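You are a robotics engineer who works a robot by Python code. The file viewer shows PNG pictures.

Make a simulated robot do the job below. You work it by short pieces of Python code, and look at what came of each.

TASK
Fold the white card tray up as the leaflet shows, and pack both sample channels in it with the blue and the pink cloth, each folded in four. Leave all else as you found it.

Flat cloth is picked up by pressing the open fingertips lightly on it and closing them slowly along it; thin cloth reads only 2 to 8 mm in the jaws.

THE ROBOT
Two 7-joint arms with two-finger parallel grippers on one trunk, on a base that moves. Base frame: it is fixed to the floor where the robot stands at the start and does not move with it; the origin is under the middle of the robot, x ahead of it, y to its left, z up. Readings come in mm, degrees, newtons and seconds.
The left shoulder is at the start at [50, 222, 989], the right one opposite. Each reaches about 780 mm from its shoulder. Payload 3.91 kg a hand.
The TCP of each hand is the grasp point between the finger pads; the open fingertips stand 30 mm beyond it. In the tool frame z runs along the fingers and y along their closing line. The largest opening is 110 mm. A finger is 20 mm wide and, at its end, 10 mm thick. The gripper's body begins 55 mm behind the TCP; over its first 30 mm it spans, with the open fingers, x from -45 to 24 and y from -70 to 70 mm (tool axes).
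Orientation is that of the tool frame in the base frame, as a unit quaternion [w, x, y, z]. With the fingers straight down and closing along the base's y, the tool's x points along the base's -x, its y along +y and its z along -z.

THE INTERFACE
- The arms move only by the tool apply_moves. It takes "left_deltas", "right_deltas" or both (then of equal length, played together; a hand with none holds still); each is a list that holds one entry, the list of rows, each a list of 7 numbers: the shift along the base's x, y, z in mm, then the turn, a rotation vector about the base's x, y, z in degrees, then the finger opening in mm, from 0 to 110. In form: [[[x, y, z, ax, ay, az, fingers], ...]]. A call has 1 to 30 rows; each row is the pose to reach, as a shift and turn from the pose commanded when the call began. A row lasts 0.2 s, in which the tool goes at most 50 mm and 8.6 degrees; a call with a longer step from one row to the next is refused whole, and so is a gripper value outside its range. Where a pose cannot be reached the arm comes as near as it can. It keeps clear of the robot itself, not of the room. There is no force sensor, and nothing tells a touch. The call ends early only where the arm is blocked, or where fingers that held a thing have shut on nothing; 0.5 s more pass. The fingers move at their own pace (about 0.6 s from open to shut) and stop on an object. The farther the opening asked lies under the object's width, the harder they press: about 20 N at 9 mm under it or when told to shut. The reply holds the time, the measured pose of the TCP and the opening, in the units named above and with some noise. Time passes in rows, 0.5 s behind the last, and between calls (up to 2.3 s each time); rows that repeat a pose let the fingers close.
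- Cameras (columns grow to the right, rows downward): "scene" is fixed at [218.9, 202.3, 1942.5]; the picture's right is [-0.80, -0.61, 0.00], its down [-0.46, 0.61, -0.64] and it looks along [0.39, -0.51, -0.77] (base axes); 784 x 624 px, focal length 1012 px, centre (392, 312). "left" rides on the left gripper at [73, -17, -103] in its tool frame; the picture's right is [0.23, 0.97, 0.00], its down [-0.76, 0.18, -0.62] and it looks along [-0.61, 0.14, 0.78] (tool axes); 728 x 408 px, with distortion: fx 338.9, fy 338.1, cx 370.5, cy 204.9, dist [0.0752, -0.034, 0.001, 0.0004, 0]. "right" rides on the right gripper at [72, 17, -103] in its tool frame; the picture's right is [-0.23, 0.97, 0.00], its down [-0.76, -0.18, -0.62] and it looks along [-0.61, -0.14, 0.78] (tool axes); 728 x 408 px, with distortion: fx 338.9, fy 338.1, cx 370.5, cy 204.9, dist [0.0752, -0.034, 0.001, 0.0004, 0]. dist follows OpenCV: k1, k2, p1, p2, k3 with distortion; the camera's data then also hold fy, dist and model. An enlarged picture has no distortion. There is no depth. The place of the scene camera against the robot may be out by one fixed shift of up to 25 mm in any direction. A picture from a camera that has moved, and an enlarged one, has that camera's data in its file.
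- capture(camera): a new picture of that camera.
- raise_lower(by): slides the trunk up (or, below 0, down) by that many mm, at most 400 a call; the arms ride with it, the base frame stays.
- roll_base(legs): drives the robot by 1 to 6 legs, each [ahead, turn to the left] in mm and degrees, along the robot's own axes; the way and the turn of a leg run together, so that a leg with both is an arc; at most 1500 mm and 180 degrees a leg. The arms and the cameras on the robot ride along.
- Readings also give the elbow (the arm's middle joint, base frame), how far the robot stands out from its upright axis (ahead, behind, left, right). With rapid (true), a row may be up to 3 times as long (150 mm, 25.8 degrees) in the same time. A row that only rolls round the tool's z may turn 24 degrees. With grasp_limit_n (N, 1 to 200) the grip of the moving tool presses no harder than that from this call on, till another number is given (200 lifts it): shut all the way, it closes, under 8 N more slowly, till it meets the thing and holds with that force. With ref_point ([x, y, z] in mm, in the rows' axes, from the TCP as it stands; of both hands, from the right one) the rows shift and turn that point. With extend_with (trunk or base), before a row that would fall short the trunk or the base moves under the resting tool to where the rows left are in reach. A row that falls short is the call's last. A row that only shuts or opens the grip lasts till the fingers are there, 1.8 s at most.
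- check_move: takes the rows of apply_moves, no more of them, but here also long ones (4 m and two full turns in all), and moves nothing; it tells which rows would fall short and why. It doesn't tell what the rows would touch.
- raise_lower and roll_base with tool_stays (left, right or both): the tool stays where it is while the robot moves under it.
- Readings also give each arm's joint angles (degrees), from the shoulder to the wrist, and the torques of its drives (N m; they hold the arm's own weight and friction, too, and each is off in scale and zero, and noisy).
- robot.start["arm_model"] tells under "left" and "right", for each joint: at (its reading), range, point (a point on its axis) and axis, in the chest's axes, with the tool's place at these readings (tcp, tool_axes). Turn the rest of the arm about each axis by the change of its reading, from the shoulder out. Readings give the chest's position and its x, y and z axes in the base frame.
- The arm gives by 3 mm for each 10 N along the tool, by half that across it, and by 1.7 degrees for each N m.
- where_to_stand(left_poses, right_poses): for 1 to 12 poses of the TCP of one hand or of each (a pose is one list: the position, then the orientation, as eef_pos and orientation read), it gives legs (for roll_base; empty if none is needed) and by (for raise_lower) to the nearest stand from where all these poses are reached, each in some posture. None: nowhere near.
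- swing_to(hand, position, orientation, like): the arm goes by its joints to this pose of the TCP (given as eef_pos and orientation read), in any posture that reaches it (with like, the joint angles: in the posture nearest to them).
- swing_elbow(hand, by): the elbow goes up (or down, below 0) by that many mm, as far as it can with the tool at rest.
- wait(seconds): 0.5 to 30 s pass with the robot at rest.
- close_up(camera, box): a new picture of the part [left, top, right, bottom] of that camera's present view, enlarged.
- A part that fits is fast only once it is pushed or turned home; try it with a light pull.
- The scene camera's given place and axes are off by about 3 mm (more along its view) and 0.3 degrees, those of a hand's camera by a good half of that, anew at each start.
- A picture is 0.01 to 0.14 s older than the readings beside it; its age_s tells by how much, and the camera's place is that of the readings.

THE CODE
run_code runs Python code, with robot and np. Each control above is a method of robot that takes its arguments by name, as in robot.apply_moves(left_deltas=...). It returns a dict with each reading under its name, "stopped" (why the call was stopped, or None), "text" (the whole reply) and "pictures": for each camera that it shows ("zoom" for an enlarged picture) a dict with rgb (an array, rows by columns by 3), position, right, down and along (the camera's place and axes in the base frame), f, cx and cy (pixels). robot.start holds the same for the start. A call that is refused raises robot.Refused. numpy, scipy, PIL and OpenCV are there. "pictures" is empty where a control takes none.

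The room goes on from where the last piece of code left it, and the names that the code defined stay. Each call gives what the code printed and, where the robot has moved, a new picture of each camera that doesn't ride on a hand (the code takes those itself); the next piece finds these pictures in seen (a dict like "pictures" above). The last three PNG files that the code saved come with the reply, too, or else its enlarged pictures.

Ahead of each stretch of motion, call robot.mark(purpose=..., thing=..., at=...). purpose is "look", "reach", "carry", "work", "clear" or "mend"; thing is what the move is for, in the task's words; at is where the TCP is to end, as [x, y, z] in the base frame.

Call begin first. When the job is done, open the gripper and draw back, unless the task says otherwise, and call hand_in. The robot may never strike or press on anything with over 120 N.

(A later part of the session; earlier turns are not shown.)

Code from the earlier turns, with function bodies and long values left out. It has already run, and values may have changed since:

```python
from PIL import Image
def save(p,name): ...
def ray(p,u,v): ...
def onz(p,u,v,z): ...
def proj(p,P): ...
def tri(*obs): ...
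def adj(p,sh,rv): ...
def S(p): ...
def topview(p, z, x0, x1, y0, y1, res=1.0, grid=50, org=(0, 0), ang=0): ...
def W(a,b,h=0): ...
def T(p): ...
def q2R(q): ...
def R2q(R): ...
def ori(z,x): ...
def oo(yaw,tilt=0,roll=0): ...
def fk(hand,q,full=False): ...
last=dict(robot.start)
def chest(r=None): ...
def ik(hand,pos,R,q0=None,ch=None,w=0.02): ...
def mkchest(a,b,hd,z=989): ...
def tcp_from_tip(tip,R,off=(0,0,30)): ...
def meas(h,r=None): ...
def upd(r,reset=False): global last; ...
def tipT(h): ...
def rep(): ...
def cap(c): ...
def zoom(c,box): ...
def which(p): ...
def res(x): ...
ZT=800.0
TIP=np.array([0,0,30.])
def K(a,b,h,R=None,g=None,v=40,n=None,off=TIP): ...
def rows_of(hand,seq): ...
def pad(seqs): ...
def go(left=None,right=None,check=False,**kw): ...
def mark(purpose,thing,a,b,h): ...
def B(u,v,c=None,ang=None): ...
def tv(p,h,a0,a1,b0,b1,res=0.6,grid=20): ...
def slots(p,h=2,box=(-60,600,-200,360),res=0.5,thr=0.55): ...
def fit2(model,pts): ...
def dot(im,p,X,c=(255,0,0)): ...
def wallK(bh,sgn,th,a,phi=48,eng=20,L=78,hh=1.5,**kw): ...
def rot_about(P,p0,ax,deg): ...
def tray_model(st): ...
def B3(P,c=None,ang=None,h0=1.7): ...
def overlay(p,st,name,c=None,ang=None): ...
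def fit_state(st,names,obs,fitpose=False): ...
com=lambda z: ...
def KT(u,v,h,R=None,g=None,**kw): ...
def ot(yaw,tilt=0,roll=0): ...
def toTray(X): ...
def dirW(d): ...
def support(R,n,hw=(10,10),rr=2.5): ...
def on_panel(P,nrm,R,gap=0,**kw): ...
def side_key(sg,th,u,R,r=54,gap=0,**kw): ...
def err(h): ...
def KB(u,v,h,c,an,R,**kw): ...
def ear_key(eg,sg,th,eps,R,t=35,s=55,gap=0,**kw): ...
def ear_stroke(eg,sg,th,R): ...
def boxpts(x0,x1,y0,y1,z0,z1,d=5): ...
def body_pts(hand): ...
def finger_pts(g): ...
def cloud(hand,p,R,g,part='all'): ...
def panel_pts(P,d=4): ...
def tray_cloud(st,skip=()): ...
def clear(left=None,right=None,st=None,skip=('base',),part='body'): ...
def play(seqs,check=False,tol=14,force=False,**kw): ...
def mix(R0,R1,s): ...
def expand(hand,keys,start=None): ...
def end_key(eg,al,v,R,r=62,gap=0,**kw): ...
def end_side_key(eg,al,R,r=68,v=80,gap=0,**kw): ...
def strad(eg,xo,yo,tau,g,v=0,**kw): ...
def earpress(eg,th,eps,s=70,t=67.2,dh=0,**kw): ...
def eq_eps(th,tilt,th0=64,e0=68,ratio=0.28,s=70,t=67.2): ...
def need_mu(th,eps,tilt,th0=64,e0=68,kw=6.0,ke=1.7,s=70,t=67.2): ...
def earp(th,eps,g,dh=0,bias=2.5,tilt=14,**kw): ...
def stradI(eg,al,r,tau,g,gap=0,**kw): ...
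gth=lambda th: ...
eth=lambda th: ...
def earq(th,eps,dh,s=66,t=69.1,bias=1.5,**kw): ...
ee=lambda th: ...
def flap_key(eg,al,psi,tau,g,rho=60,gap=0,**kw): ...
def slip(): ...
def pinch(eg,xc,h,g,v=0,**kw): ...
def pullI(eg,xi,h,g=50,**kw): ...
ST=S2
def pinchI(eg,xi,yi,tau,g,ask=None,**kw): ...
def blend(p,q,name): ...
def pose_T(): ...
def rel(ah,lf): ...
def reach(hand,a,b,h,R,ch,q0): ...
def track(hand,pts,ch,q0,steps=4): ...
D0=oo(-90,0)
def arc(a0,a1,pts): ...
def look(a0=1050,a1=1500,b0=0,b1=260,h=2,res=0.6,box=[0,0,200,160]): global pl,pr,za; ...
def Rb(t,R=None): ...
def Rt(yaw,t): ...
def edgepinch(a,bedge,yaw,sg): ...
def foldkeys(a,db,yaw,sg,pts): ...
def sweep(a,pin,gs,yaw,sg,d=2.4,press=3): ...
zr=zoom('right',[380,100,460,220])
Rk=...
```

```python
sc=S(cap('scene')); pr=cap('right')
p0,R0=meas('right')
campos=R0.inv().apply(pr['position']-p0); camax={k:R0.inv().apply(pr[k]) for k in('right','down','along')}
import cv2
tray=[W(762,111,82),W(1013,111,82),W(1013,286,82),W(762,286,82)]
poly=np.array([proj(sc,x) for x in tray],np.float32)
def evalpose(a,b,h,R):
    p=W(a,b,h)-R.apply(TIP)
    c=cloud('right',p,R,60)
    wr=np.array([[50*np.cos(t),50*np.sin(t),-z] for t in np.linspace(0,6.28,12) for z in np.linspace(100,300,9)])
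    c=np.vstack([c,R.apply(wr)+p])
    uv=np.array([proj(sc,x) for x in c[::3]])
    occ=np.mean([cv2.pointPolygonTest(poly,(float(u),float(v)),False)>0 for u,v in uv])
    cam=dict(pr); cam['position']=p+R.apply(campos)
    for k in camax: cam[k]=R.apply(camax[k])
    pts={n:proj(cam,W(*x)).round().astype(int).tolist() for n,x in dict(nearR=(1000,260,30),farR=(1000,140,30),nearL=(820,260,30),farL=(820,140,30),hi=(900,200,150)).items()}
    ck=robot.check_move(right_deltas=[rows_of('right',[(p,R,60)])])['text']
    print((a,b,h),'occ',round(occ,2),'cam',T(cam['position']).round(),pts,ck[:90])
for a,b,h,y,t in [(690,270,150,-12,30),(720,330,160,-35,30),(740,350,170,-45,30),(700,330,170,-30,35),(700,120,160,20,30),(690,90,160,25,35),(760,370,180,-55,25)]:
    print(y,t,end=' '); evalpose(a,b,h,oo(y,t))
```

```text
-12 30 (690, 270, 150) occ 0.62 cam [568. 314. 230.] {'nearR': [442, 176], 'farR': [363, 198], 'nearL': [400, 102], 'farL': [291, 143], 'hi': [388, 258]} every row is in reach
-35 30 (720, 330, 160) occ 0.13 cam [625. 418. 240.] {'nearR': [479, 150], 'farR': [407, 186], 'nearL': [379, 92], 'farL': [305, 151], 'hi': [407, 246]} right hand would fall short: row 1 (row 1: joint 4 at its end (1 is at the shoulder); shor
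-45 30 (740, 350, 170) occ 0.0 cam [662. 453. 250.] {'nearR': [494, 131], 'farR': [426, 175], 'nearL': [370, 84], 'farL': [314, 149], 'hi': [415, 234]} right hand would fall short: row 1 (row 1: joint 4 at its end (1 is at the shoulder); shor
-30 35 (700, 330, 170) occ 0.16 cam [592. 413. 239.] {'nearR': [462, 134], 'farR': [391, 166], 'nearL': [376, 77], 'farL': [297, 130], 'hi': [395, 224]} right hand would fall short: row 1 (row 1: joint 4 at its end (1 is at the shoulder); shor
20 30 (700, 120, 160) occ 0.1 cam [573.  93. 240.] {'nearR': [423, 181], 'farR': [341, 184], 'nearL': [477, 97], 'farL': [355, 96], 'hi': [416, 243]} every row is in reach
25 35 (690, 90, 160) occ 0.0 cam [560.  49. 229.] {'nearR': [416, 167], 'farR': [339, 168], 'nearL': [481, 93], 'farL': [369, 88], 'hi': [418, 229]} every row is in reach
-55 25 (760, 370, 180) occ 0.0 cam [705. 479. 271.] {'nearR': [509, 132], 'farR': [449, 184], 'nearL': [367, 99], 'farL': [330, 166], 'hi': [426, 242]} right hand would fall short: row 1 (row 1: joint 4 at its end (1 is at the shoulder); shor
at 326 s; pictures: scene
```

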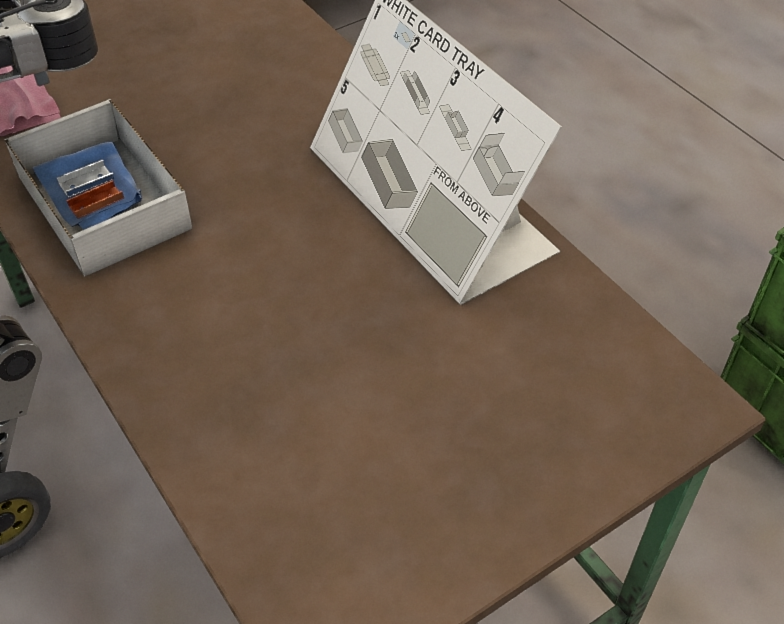

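```python
for a,b,h,y,t in [(660,335,160,-28,30),(650,350,160,-32,32),(680,335,150,-30,30),(670,345,150,-35,28),(690,325,140,-30,28)]:
    print(y,t,end=' '); evalpose(a,b,h,oo(y,t))
```

```text
-28 30 (660, 335, 160) occ 0.06 cam [555. 411. 240.] {'nearR': [468, 174], 'farR': [400, 201], 'nearL': [396, 124], 'farL': [319, 168], 'hi': [408, 257]} right hand would fall short: row 1 (row 1: joint 4 at its end (1 is at the shoulder); shor
-32 32 (650, 350, 160) occ 0.01 cam [548. 435. 236.] {'nearR': [477, 166], 'farR': [411, 194], 'nearL': [401, 124], 'farL': [330, 167], 'hi': [418, 250]} right hand would fall short: row 1 (row 1: joint 4 at its end (1 is at the shoulder); shor
-30 30 (680, 335, 150) occ 0.05 cam [577. 415. 230.] {'nearR': [472, 174], 'farR': [402, 202], 'nearL': [392, 123], 'farL': [314, 170], 'hi': [408, 262]} right hand would fall short: row 1 (row 1: joint 4 at its end (1 is at the shoulder); shor
-35 28 (670, 345, 150) occ 0.02 cam [577. 432. 234.] {'nearR': [491, 180], 'farR': [423, 211], 'nearL': [406, 135], 'farL': [334, 182], 'hi': [428, 270]} right hand would fall short: row 1 (row 1: joint 4 at its end (1 is at the shoulder); shor
-30 28 (690, 325, 140) occ 0.12 cam [590. 403. 224.] {'nearR': [479, 183], 'farR': [406, 213], 'nearL': [396, 130], 'farL': [315, 179], 'hi': [413, 276]} right hand would fall short: row 1 (row 1: joint 4 at its end (1 is at the shoulder); shor
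at 326 s; pictures: scene
```

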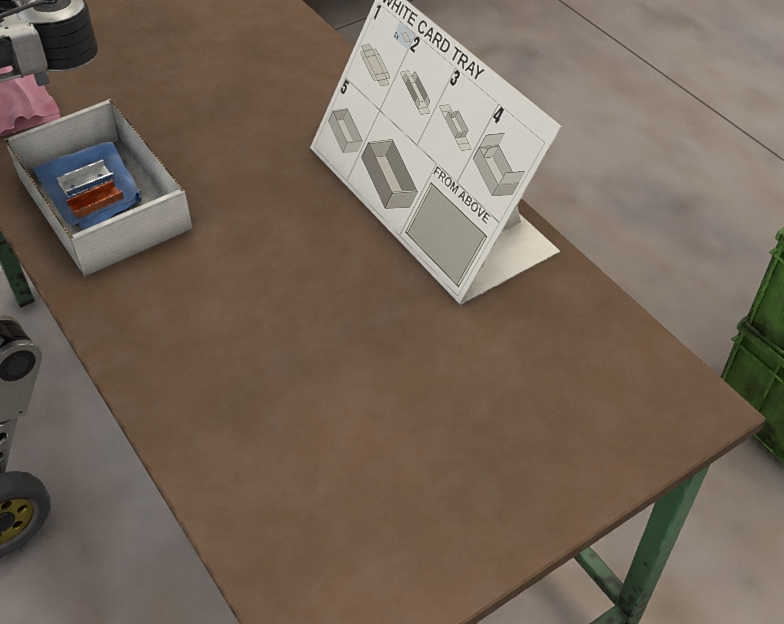

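```python
for a,b,h,y,t in [(620,320,170,-22,30),(600,330,180,-24,32),(610,320,200,-22,30),(590,340,200,-25,32),(640,310,160,-22,30),(640,320,160,-22,36)]:
    print(y,t,end=' '); evalpose(a,b,h,oo(y,t))
```

```text
-22 30 (620, 320, 170) occ 0.14 cam [507. 385. 250.] {'nearR': [460, 180], 'farR': [394, 203], 'nearL': [407, 131], 'farL': [327, 167], 'hi': [409, 254]} right hand would fall short: row 1 (row 1: joint 4 at its end (1 is at the shoulder); shor
-24 32 (600, 330, 180) occ 0.08 cam [487. 400. 256.] {'nearR': [464, 169], 'farR': [401, 192], 'nearL': [412, 124], 'farL': [336, 160], 'hi': [415, 241]} right hand would fall short: row 1 (row 1: joint 4 at its end (1 is at the shoulder); shor
-22 30 (610, 320, 200) occ 0.19 cam [497. 385. 280.] {'nearR': [458, 165], 'farR': [395, 189], 'nearL': [407, 113], 'farL': [330, 151], 'hi': [409, 233]} right hand would fall short: row 1 (row 1: joint 4 at its end (1 is at the shoulder); shor
-25 32 (590, 340, 200) occ 0.05 cam [478. 411. 276.] {'nearR': [463, 161], 'farR': [402, 184], 'nearL': [409, 117], 'farL': [338, 152], 'hi': [414, 229]} right hand would fall short: row 1 (row 1: joint 4 at its end (1 is at the shoulder); shor
-22 30 (640, 310, 160) occ 0.18 cam [527. 375. 240.] {'nearR': [464, 179], 'farR': [394, 203], 'nearL': [408, 127], 'farL': [323, 166], 'hi': [411, 258]} right hand would fall short: row 1 (row 1: joint 4 at its end (1 is at the shoulder); shor
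-22 36 (640, 320, 160) occ 0.1 cam [520. 387. 226.] {'nearR': [453, 156], 'farR': [384, 179], 'nearL': [396, 108], 'farL': [312, 147], 'hi': [399, 236]} right hand would fall short: row 1 (row 1: joint 4 at its end (1 is at the shoulder); shor
at 326 s; pictures: scene
```

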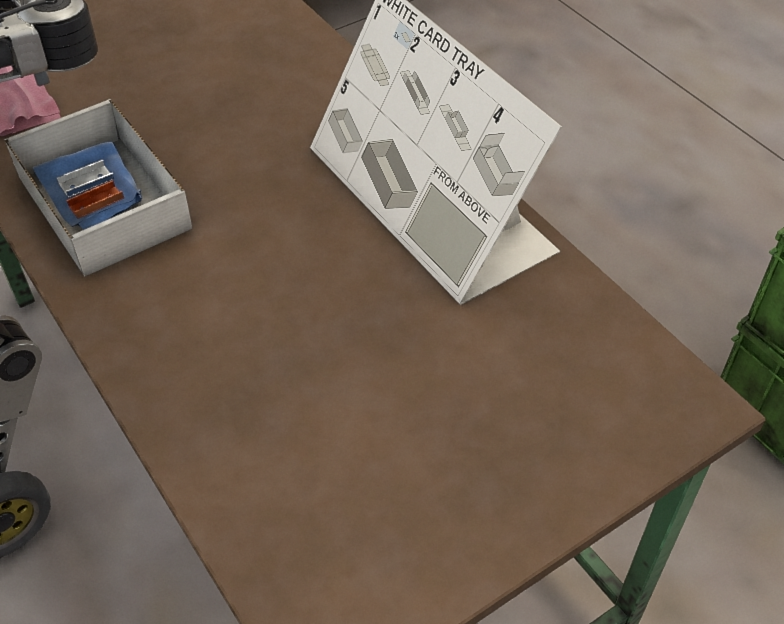

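```python
for end in [(660,335,160,-28,30),(640,330,165,-25,30),(620,330,170,-24,30)]:
    a,b,h,y,t=end
    Rk=[K(1090,188,130,oo(-84,2),50,v=47),K(950,190,145,oo(-62,10),55,v=47),K(800,205,155,oo(-42,20),60,v=47),K(700,250,160,oo(-30,27),60,v=47),K(a,b,h,oo(y,t),60,v=40)]
    print(end,end=' '); go(right=Rk,check=True)
clear(None,Rk,ST,part='all')
```

```text
(660, 335, 160, -28, 30) 16 rows; every row is in reach
(640, 330, 165, -25, 30) 16 rows; every row is in reach
(620, 330, 170, -24, 30) 16 rows; every row is in reach
hand-hand [174, 200, 235, 271, 308, 345, 387, 431, 475, 519, 555, 591, 628, 659, 690, 723]
right body height 195 all-tray [64, 60, 53, 61, 61, 73, 92, 94, 82, 72, 74, 75, 86, 105, 130, 161]
at 326 s; pictures: scene
```

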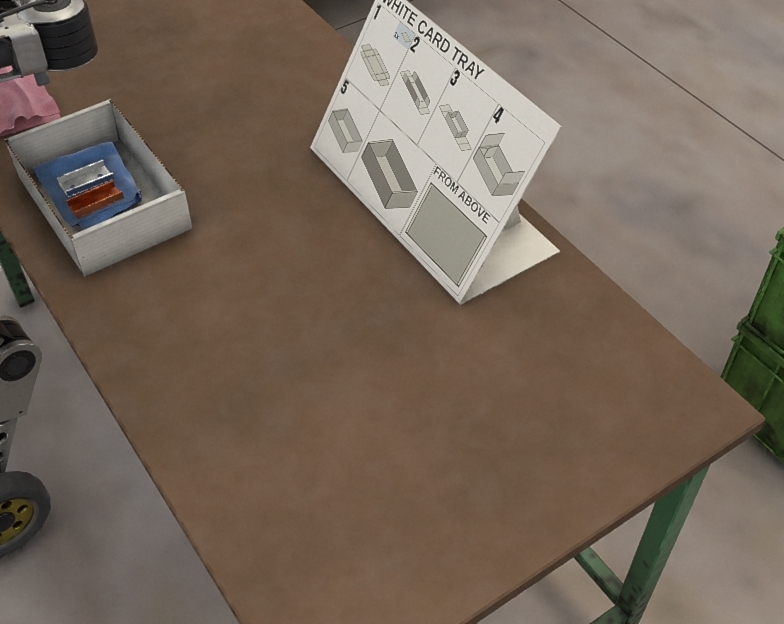

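```python
Rk=[K(1090,188,130,oo(-84,2),50,v=47),K(950,190,145,oo(-62,10),55,v=47),K(800,205,155,oo(-42,20),60,v=47),K(700,250,160,oo(-30,27),60,v=47),K(660,335,160,oo(-28,30),60,v=40)]
Lk=[1,K(1415,202,38,Rt(-90,2),0,n=1),K(1396,202,64,Rt(-90,5),0,n=1),K(1346,202,116,Rt(-90,11),0,n=3),K(1286,202,176,Rt(-90,17),0,n=3),K(1224,202,236,Rt(-90,22),0,n=3),K(1172,201,285,Rt(-90,25),0,n=3),K(1126,200,315,Rt(-90,27),0,n=3),K(1090,200,324,Rt(-90,27),0,n=3)]
clear(Lk,Rk,ST,part='all'); go(left=Lk,right=Rk,check=True)
mark('carry','pink cloth, folded once, to the tray',1090,200,324)
r=go(left=Lk,right=Rk); rep()
za=zoom('scene',[0,0,260,280]); save(za,'za.png')
pl=cap('left'); pr=cap('right')
Image.fromarray(np.vstack([pl['rgb'],pr['rgb']])).save('lr.png')
```

```text
hand-hand [174, 191, 211, 233, 255, 278, 303, 330, 360, 389, 416, 440, 466, 472, 481, 492, 482, 471, 460, 449, 438]
left body height 105 all-tray [333, 329, 320, 313, 307, 302, 298, 285, 273, 262, 255, 250, 249, 250, 253, 253, 255, 257, 255, 253, 252]
right body height 195 all-tray [64, 60, 53, 61, 61, 73, 92, 94, 82, 72, 74, 75, 86, 96, 110, 130, 130, 130, 130, 130, 130]
21 rows; every row is in reach
left tip [1089.2  200.3  323.9] err [-0.7  0.4 -0.1] [-0.1  0.1 -0. ] gap 3.0 q [121, 23, -94, 100, 129, -68, 69] tq [10.16, 1.39, 6.02, -2.57, 0.04, 0.43, -0.03]
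right tip [659.9 335.4 159.8] err [-0.1  0.4 -0.2] [ 0.1 -0.  -0.1] gap 60.0 q [100, 135, -92, 116, 114, -89, -73] tq [-3.51, -0.66, 6.41, 0.06, 0.41, 0.14, -0.04]
stopped None clock 331.4 chest [1644.2, -174.5, 1149.4]
at 332 s; pictures: scene, za.png, lr.png
```

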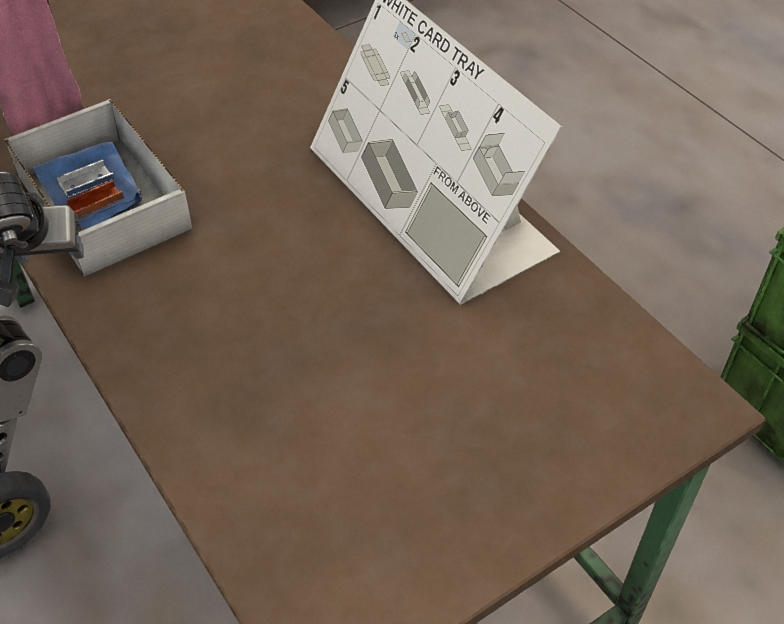

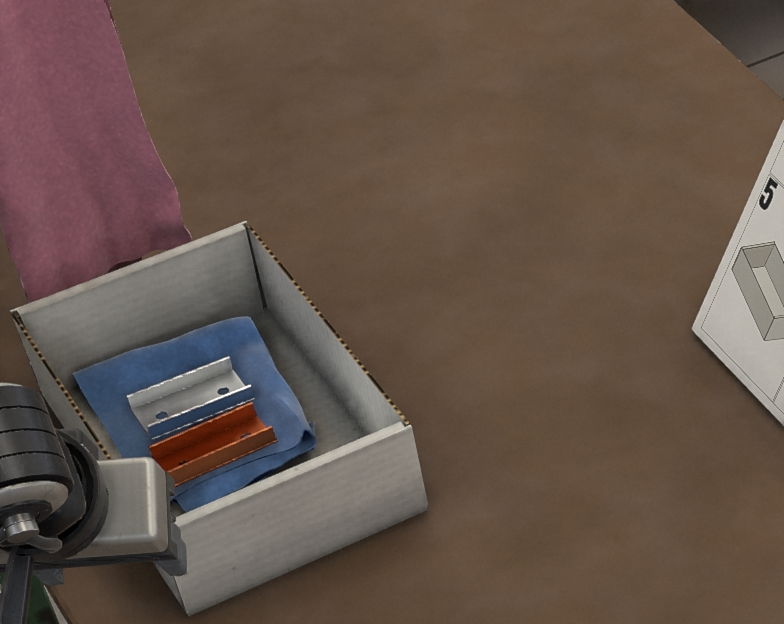

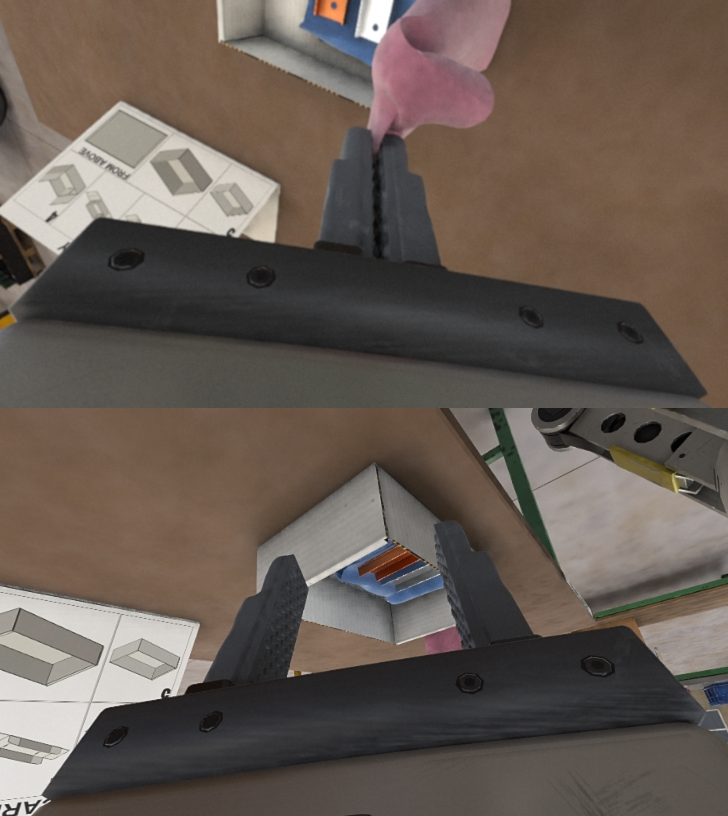

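```python
def ona(p,u,v,a):
    o,d=ray(p,u,v); o2=T(o); d2=T(o+d)-o2
    return o2+d2*(a-o2[0])/d2[0]
q=S(za)
for uv in[(30,298),(190,238),(175,185),(10,265),(110,0),(0,225),(125,263)]:
    print(uv,[ona(q,*uv,a).round().tolist() for a in(1080,1100)])
for uv in[(12,312),(246,223),(412,424),(178,515)]:
    print('rim',T(onz(q,*uv,ZT+82)).round())
zb=zoom('scene',[0,40,130,144]); save(zb,'zb.png')
```

```text
(30, 298) [[1080.0, 265.0, 44.0], [1100.0, 262.0, 29.0]]
(190, 238) [[1080.0, 138.0, 43.0], [1100.0, 133.0, 28.0]]
(175, 185) [[1080.0, 138.0, 93.0], [1100.0, 133.0, 78.0]]
(10, 265) [[1080.0, 270.0, 78.0], [1100.0, 267.0, 63.0]]
(110, 0) [[1080.0, 145.0, 252.0], [1100.0, 140.0, 240.0]]
(0, 225) [[1080.0, 267.0, 113.0], [1100.0, 264.0, 98.0]]
(125, 263) [[1080.0, 191.0, 43.0], [1100.0, 186.0, 28.0]]
rim [1023.  289.   82.]
rim [1022.  109.   82.]
rim [758. 107.  82.]
rim [766. 273.  82.]
at 333 s; pictures: zb.png
```

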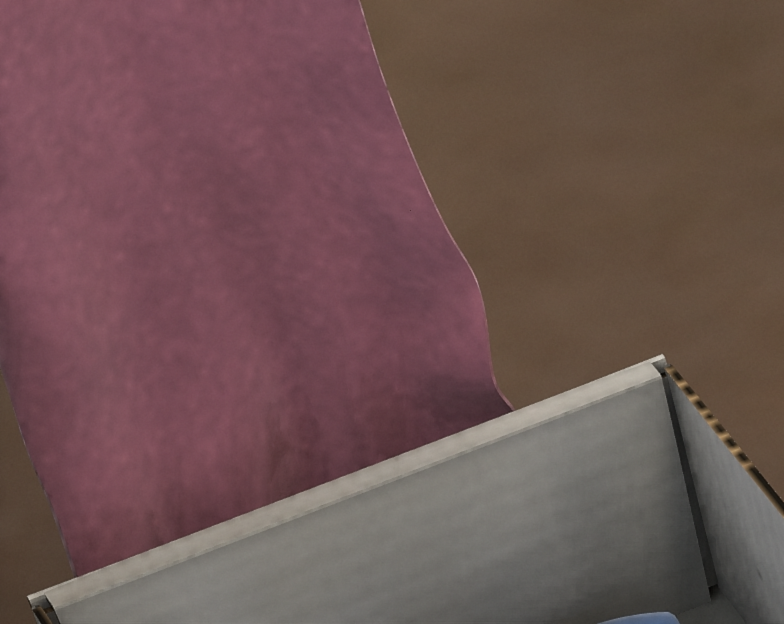

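```python
pts=[(1076,200,318,27),(1060,199,308,28),(1038,198,296,29),(1012,197,278,30),(990,197,248,31),(966,197,216,32),(940,197,188,34),(912,198,172,37),(886,198,163,40),(860,199,156,43),(838,199,150,45),(822,200,153,48),(806,201,156,50)]
Lk=[K(a,b,h,Rt(-90,t),0,v=20) for a,b,h,t in pts]
clear(Lk,None,ST,part='all'); go(left=Lk,check=True)
mark('carry','pink cloth into the tray, over the channels',806,201,156)
r=go(left=Lk); rep()
def look2(box=[0,60,220,280]):
    global za,pl,pr,zr
    za=zoom('scene',box); save(za,'za.png')
    pl=cap('left'); pr=cap('right')
    zr=zoom('right',[270,70,490,250])
    save(pl,'l.png'); Image.fromarray(zr['rgb'][::-1,::-1]).save('zr.png')
look2()
```

```text
hand-hand [424, 409, 399, 389, 377, 365, 352, 340, 331, 323, 315, 303, 293, 280, 268, 256, 244, 232, 220, 211, 201, 187, 172]
left body height 157 all-tray [242, 229, 221, 213, 203, 194, 179, 164, 155, 146, 138, 129, 123, 125, 118, 111, 106, 103, 102, 103, 105, 96, 87]
23 rows; every row is in reach
left tip [805.1 201.1 156.1] err [-0.7  0.  -0.1] [ 0.   0.3 -0.1] gap 3.0 q [93, -18, -104, 72, 111, -27, 74] tq [10.7, 1.16, 6.68, -0.12, -0.13, 0.78, -0.05]
right tip [659.8 335.4 159.8] err [-0.1  0.3 -0.2] [ 0.1 -0.  -0.1] gap 60.0 q [100, 135, -92, 116, 114, -89, -73] tq [-3.22, -1.15, 6.23, 0.2, 0.38, 0.19, -0.01]
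stopped None clock 337.7 chest [1644.1, -174.5, 1149.0]
at 338 s; pictures: scene, za.png, l.png, zr.png
```

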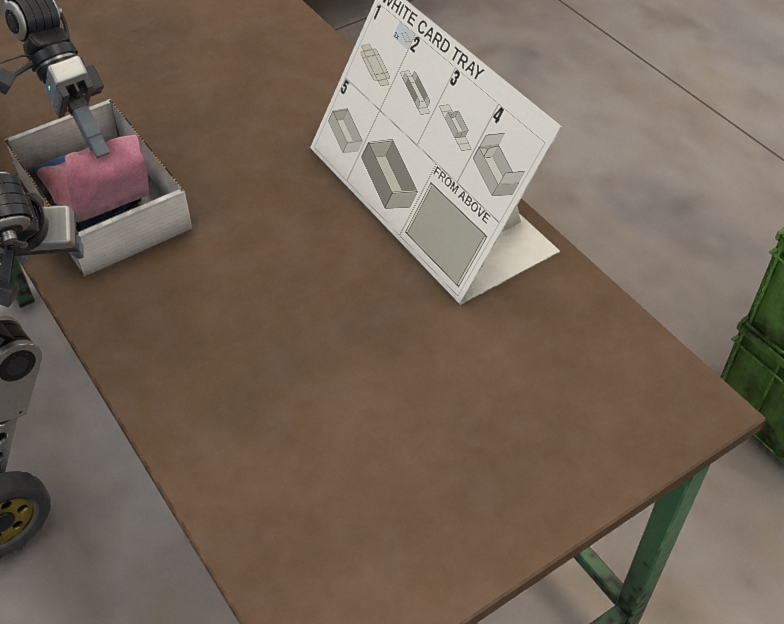

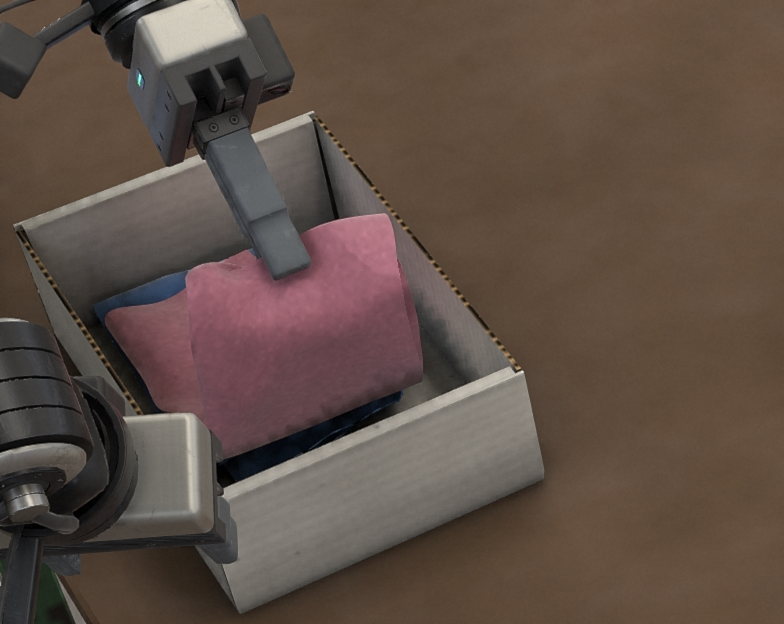

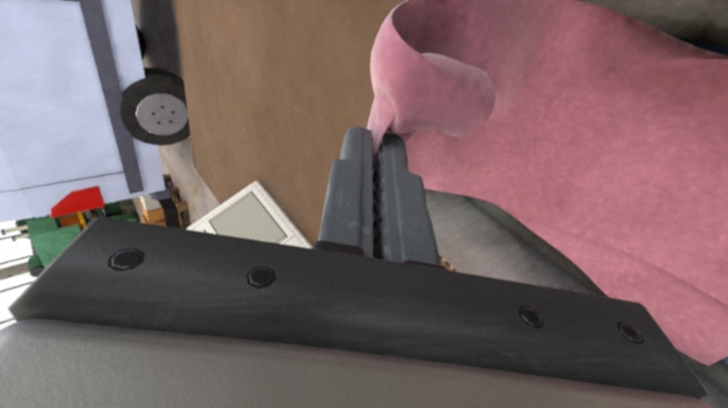

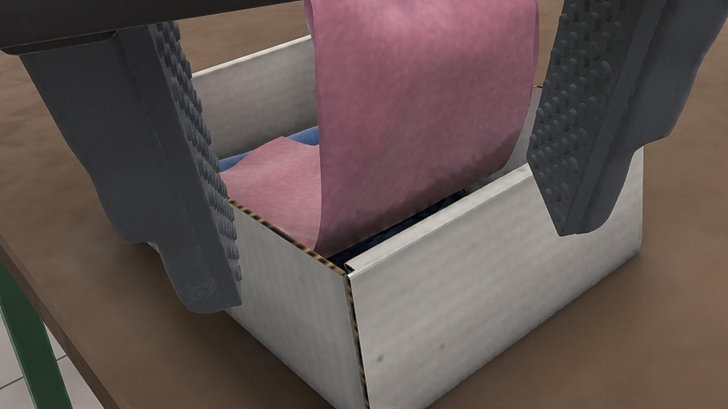

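```python
zl=zoom('left',[428,140,728,408]); save(zl,'zl.png')
zb=zoom('scene',[20,120,160,232]); save(zb,'zb.png')
Image.fromarray(np.hstack([tv(q,12,800,1040,90,300,0.5,20) for q in(pl,S(za),zr)])).save('t.png')
```

```text
at 338 s; pictures: zl.png, zb.png, t.png
```

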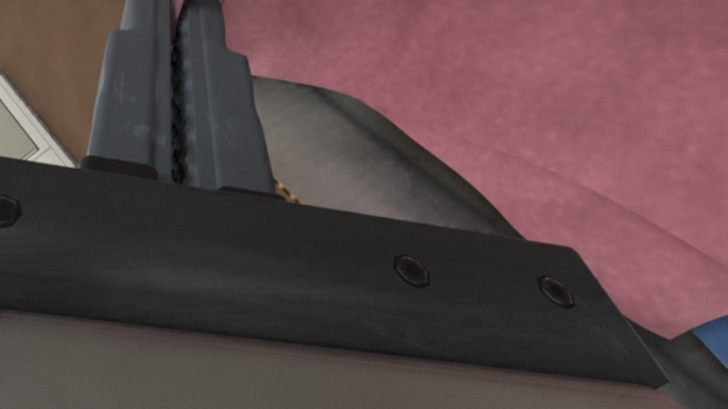

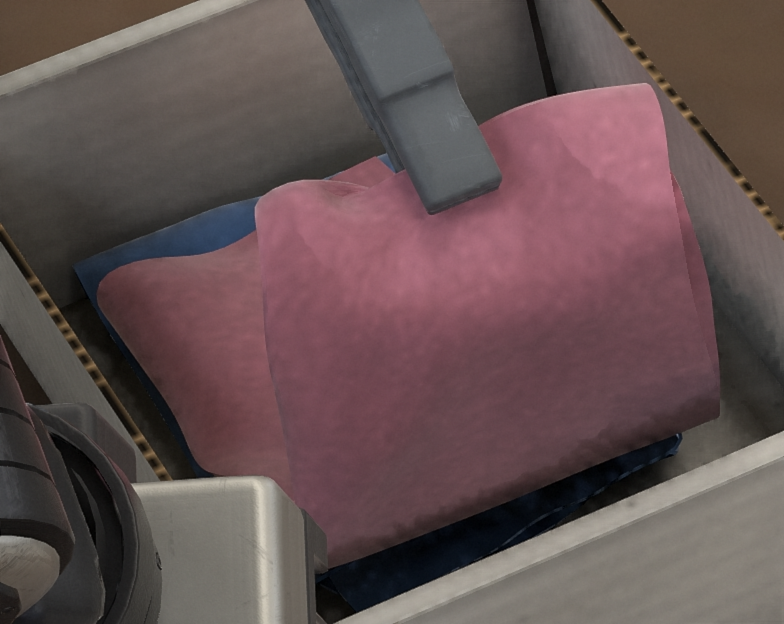

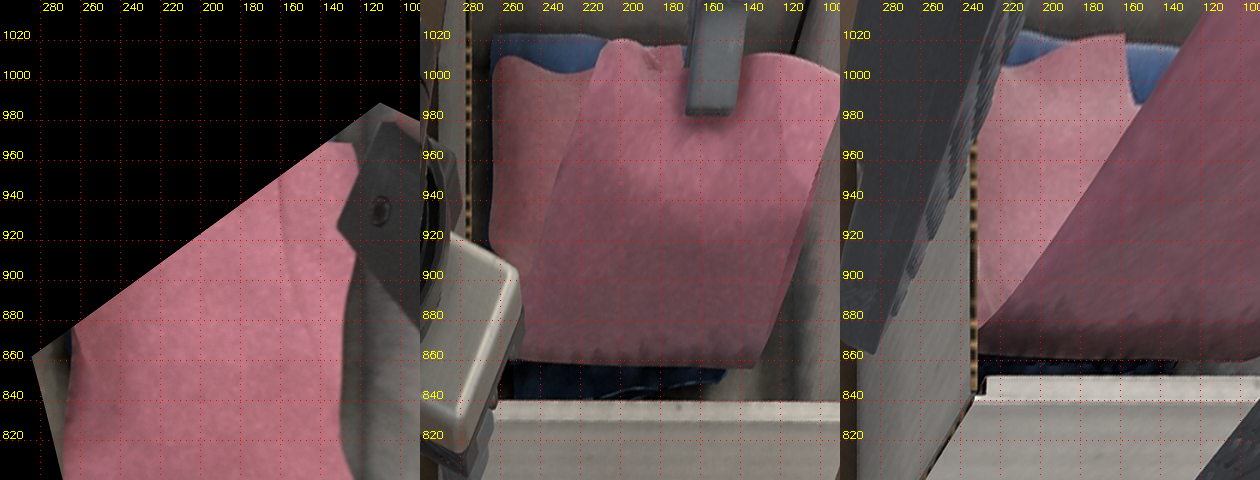

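```python
H,Wd=zr['rgb'].shape[:2]
X,e=tri((S(zb),379,156),(zr,Wd-1-283,H-1-136)); print('B',T(X).round(1),e)
X,e=tri((S(zb),98,300),(zr,Wd-1-222,H-1-176)); print('fold corner?',T(X).round(1),e)
print('A',[T(onz(zl,675,340,ZT+h)).round().tolist() for h in(4,12,20)])
print('left cam',T(pl['position']).round())
for t in(0,4,8,12):
    for a in(905,914):
        r=robot.check_move(left_deltas=[rows_of('left',[expand('left',[K(a,210,30,Rt(-90,t),0)])[-1]])]); print(t,a,r['text'][:100])
```

```text
B [998.9 171.6  24.5] [1.9, 1.9]
fold corner? [925.9 265.   61.8] [14.8, 14.8]
A [[972.0, 121.0, 4.0], [970.0, 126.0, 12.0], [967.0, 131.0, 20.0]]
left cam [898. 273. 255.]
0 905 left hand would fall short: row 1 (row 1: joint 2 at its end (1 is at the shoulder); short by 59.0 m
0 914 left hand would fall short: row 1 (row 1: joint 2 at its end (1 is at the shoulder); short by 49.0 m
4 905 left hand would fall short: row 1 (row 1: joint 2 at its end (1 is at the shoulder); short by 42.0 m
4 914 left hand would fall short: row 1 (row 1: joint 2 at its end (1 is at the shoulder); short by 28.0 m
8 905 left hand would fall short: row 1 (row 1: joint 2 at its end (1 is at the shoulder); short by 16.0 m
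8 914 every row is in reach
12 905 every row is in reach
12 914 every row is in reach
at 338 s; pictures: scene
```

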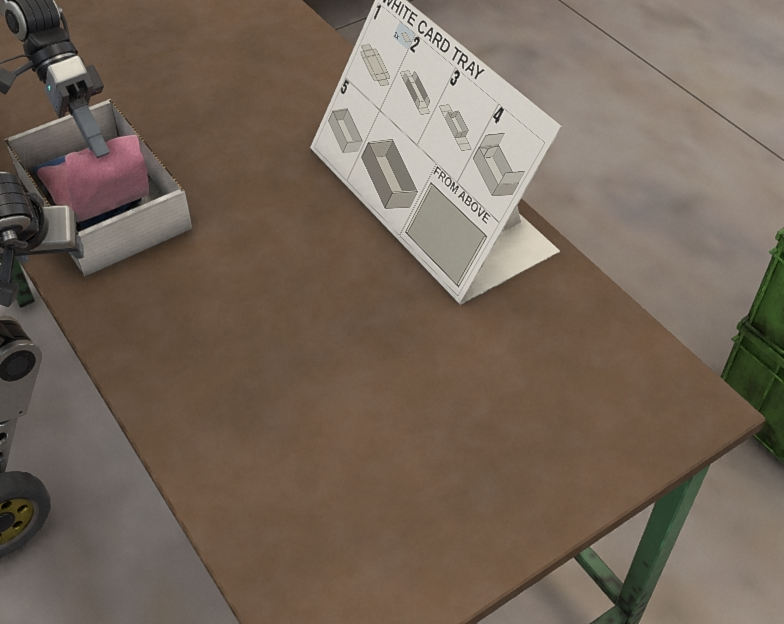

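```python
pts=[(812,201,138,48),(824,202,118,45),(842,204,104,38),(868,206,90,30),(894,208,74,22),(918,210,57,14)]
Lk=[K(a,b,h,Rt(-90,t),0,v=18) for a,b,h,t in pts]
clear(Lk,None,ST,part='all'); go(left=Lk,check=True)
mark('work','pink cloth: second fold, over the channels',918,210,57)
r=go(left=Lk); rep()
look2()
```

```text
hand-hand [175, 178, 185, 191, 200, 206, 209, 212, 216, 219, 222, 225]
left body height 122 all-tray [82, 78, 76, 74, 76, 80, 74, 66, 59, 53, 48, 44]
12 rows; every row is in reach
left tip [917.5 210.   57.3] err [-0.4  0.1  0.3] [-0.2  0.1 -0.2] gap 3.0 q [94, -20, -110, 72, 102, -57, 83] tq [10.25, 1.0, 5.65, -1.07, -0.15, 0.27, -0.03]
right tip [660.  335.4 159.8] err [ 0.   0.4 -0.2] [ 0.1 -0.  -0.1] gap 60.0 q [100, 135, -93, 116, 114, -89, -73] tq [-2.74, -0.7, 6.01, 0.34, 0.27, 0.27, -0.03]
stopped None clock 340.9 chest [1644.2, -174.5, 1151.2]
at 341 s; pictures: scene, za.png, l.png, zr.png
```

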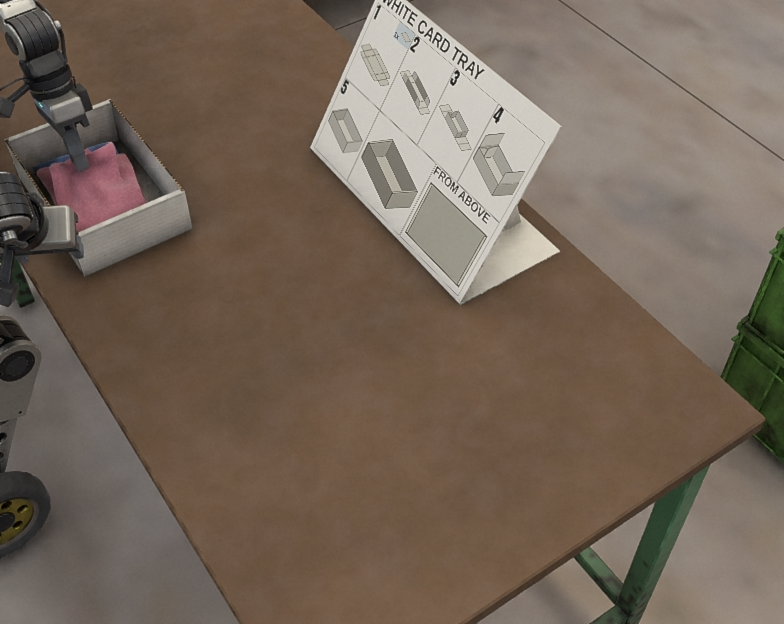

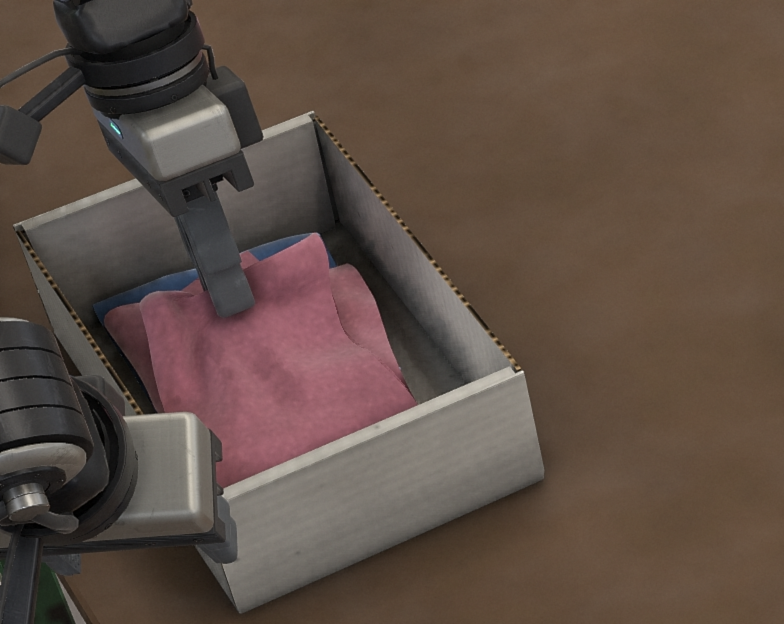

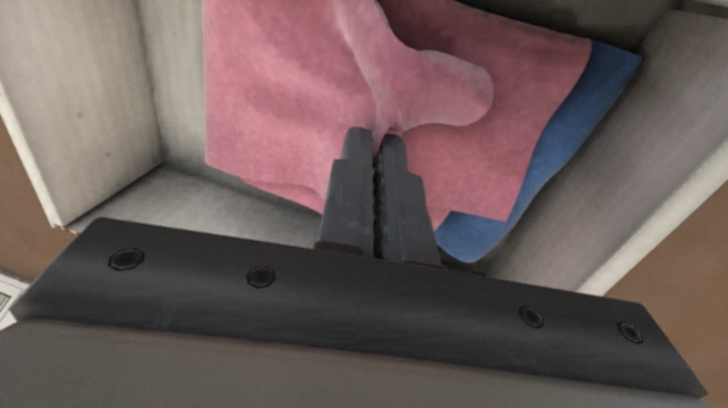

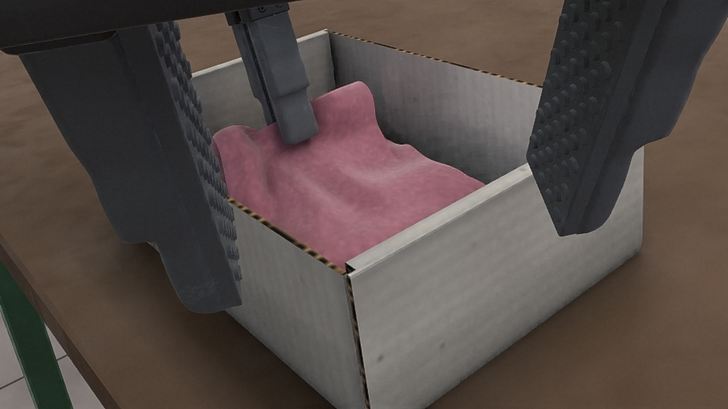

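```python
zl=zoom('left',[330,20,660,280]); save(zl,'zl.png')
zb=zoom('scene',[20,120,160,232]); save(zb,'zb.png')
Image.fromarray(np.hstack([tv(q,22,790,1040,90,300,0.5,20) for q in(pl,S(za),zr)])).save('t.png')
```

```text
at 341 s; pictures: zl.png, zb.png, t.png
```

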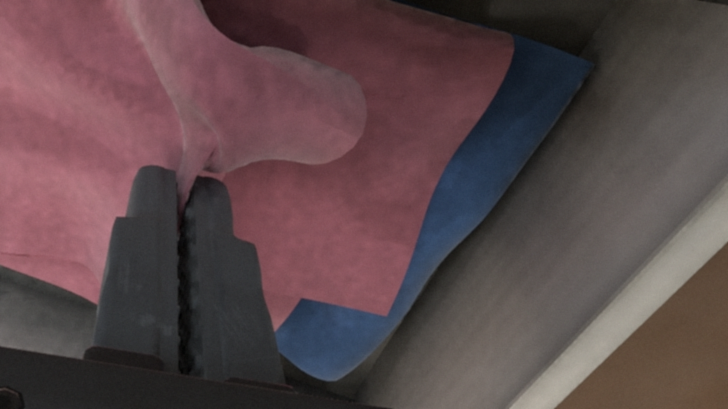

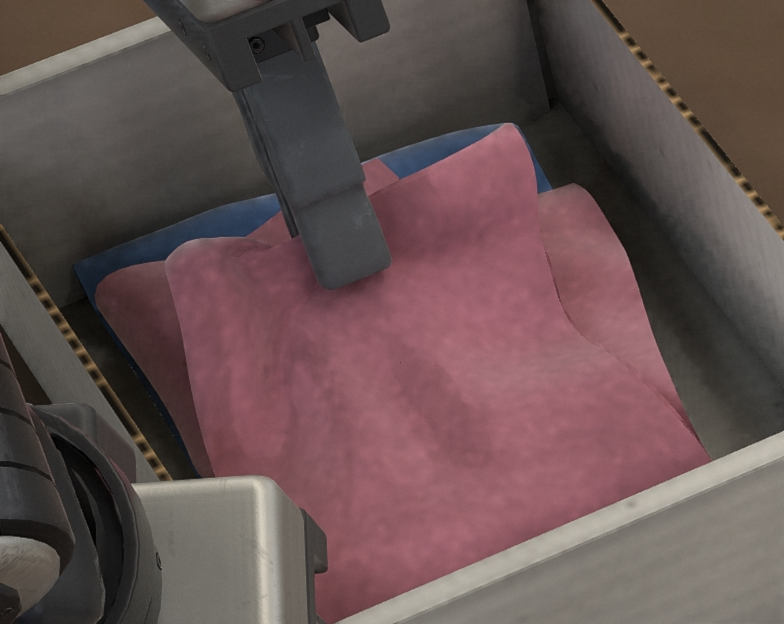

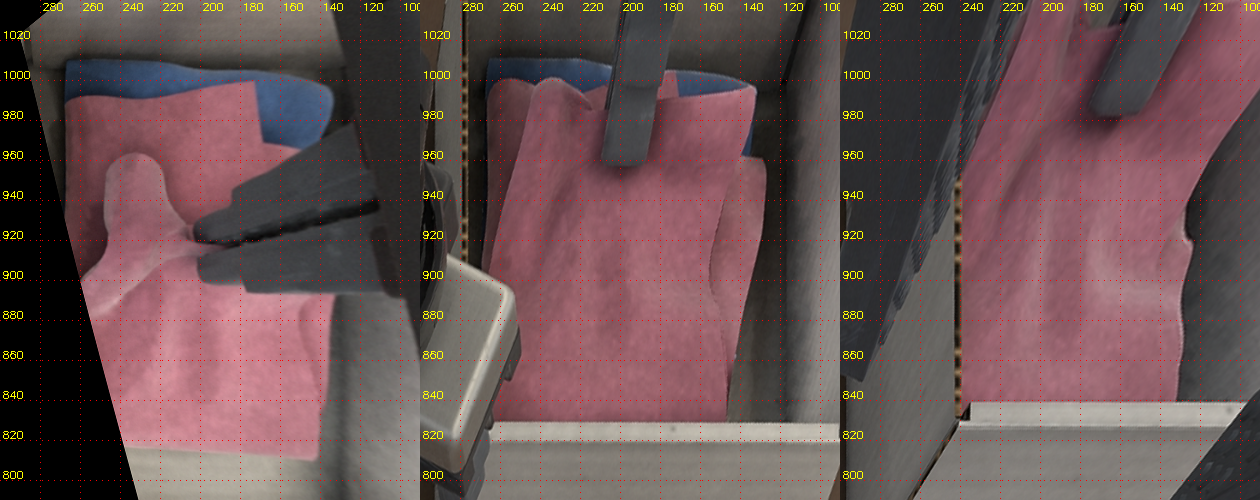

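```python
H,Wd=zr['rgb'].shape[:2]
rr=lambda u,v:(zr,Wd-1-u,H-1-v)
for n,o in dict(ridge_far=[(S(zb),514,124),rr(362,82)],ridge_near=[(S(zb),175,247),rr(219,130)],B=[(S(zb),379,157),(zl,388,316)],foldc=[(S(zb),97,285),(zl,514,38)],bluec=[(S(zb),74,264),(zl,594,66)]).items():
    X,e=tri(*o); print(n,T(X).round(1),e)
for a in(930,940,950,960,970):
    print(a,[proj(pl,W(a,155,h)).round().astype(int).tolist() for h in(25,35,45,60,75)])
z2=zoom('right',[340,150,440,240]); Image.fromarray(z2['rgb'][::-1,::-1]).save('z2.png')
z3=zoom('left',[300,130,480,280]); save(z3,'z3.png')
```

```text
ridge_far [930.3 147.5  72.5] [2.8, 2.8]
ridge_near [932.1 248.   75.9] [2.8, 2.8]
B [1000.1  173.5   24.3] [1.0, 1.0]
foldc [985.9 266.4  31.8] [1.5, 1.5]
bluec [1011.2  265.5   21.2] [0.6, 0.6]
930 [[381, 209], [378, 219], [374, 229], [368, 247], [360, 266]]
940 [[397, 214], [394, 224], [391, 235], [385, 253], [379, 273]]
950 [[412, 220], [410, 230], [407, 241], [403, 259], [398, 280]]
960 [[428, 225], [426, 235], [424, 247], [421, 265], [418, 287]]
970 [[444, 230], [443, 241], [442, 252], [440, 272], [437, 294]]
at 341 s; pictures: z2.png, z3.png
```

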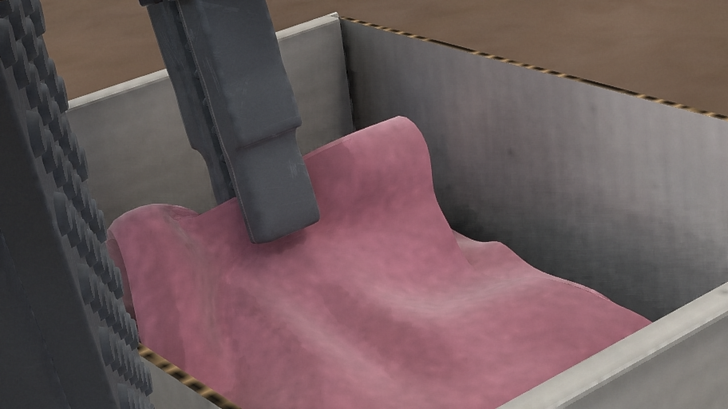

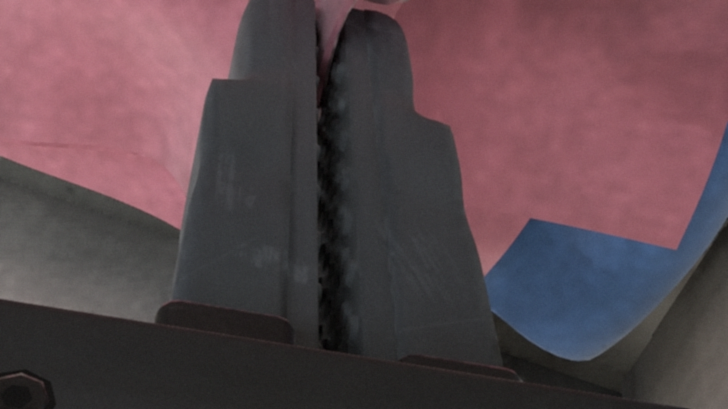

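```python
pts=[(926,210,68,10),(940,211,72,6),(951,211,68,4),(944,211,55,5),(934,211,43,7),(926,211,35,8)]
Lk=[K(a,b,h,Rt(-90,t),0,n=n) for (a,b,h,t),n in zip(pts,[1,1,1,2,2,2])]
clear(Lk,None,ST,part='all'); go(left=Lk,check=True)
mark('work','pink cloth: lay the end of the second fold down',926,211,35)
r=go(left=Lk); rep()
za=zoom('scene',[20,120,160,232]); save(za,'za.png')
pl=cap('left'); save(pl,'l.png')
zr=zoom('right',[330,130,460,240]); Image.fromarray(zr['rgb'][::-1,::-1]).save('zr.png')
```

```text
hand-hand [226, 232, 239, 237, 235, 232, 230, 228, 226]
left body height 109 all-tray [60, 60, 49, 51, 54, 47, 39, 35, 31]
9 rows; every row is in reach
left tip [926.1 210.3  36.6] err [-0.  -0.8  1.6] [ 0.1 -0.2 -0.2] gap 3.0 q [88, -23, -108, 67, 97, -66, 82] tq [9.09, -1.19, 5.04, -0.32, -0.01, 0.22, -0.05]
right tip [660.2 335.5 160. ] err [0.2 0.5 0. ] [ 0.1 -0.  -0.1] gap 60.0 q [100, 135, -92, 116, 115, -90, -73] tq [-3.39, -1.29, 6.11, 0.25, 0.34, 0.25, 0.01]
stopped None clock 343.3 chest [1644.5, -174.4, 1146.6]
at 343 s; pictures: scene, za.png, l.png, zr.png
```

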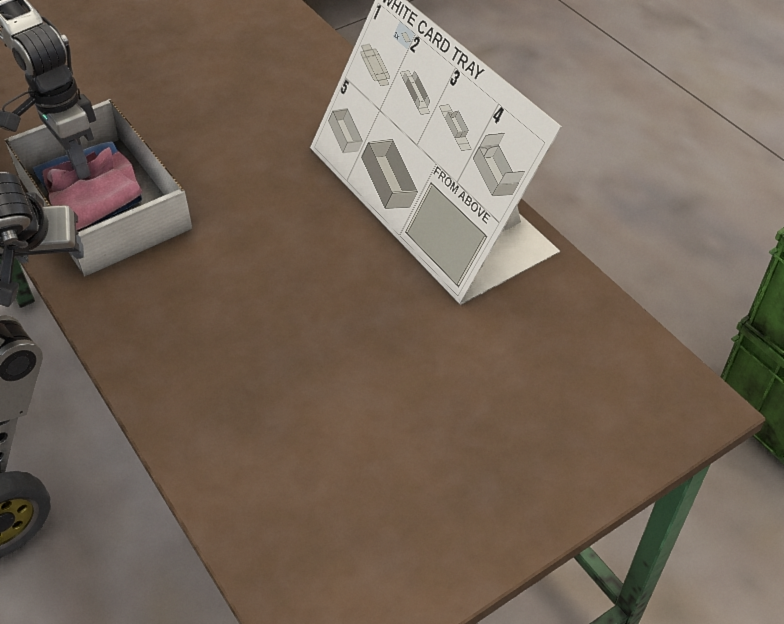

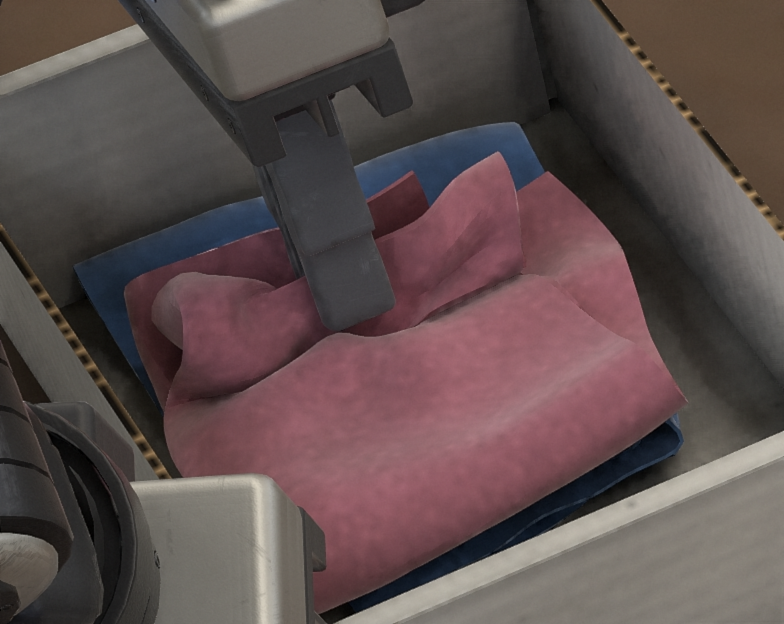

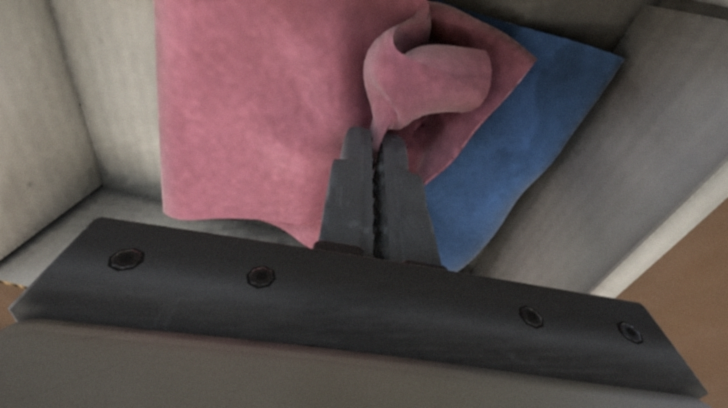

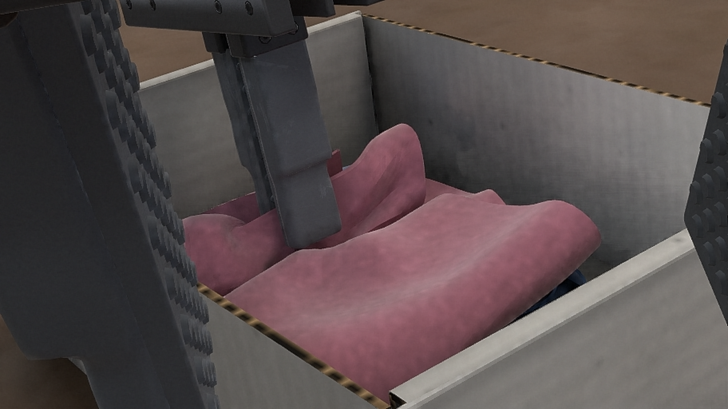

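```python
zl=zoom('left',[300,0,640,280]); save(zl,'zl.png')
zb=zoom('scene',[35,135,135,195]); save(zb,'zb.png')
Image.fromarray(np.hstack([tv(q,30,790,1040,90,300,0.5,20) for q in(pl,S(za))])).save('t.png')
H,Wd=zr['rgb'].shape[:2]
rr=lambda u,v:(zr,Wd-1-u,H-1-v)
for n,o in dict(ridge_far=[(S(za),499,153),rr(406,125)],B=[(S(za),413,171),rr(339,150)],wave_far=[(S(za),528,274),rr(440,195)],A=[(S(za),549,171),rr(490,190)],A2=[(S(za),622,250),rr(490,190)],fold2far=[(S(za),686,401),rr(603,240)]).items():
    X,e=tri(*o); print(n,T(X).round(1),e)
rep()
```

```text
ridge_far [932.5 153.2  62.6] [3.1, 3.1]
B [949.  174.6  55.1] [2.6, 2.6]
wave_far [900.9 163.3  45.2] [2.3, 2.3]
A [919.6 137.3  42.9] [17.1, 17.1]
A2 [908.9 133.1  33.3] [2.1, 2.1]
fold2far [830.3 148.8  42.8] [1.6, 1.6]
left tip [926.1 210.3  36.6] err [-0.  -0.8  1.6] [ 0.1 -0.2 -0.2] gap 3.0 q [88, -23, -108, 67, 97, -66, 82] tq [9.09, -1.19, 5.04, -0.32, -0.01, 0.22, -0.05]
right tip [660.2 335.5 160. ] err [0.2 0.5 0. ] [ 0.1 -0.  -0.1] gap 60.0 q [100, 135, -92, 116, 115, -90, -73] tq [-3.39, -1.29, 6.11, 0.25, 0.34, 0.25, 0.01]
stopped None clock 343.3 chest [1644.5, -174.4, 1146.6]
at 343 s; pictures: zl.png, zb.png, t.png
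```

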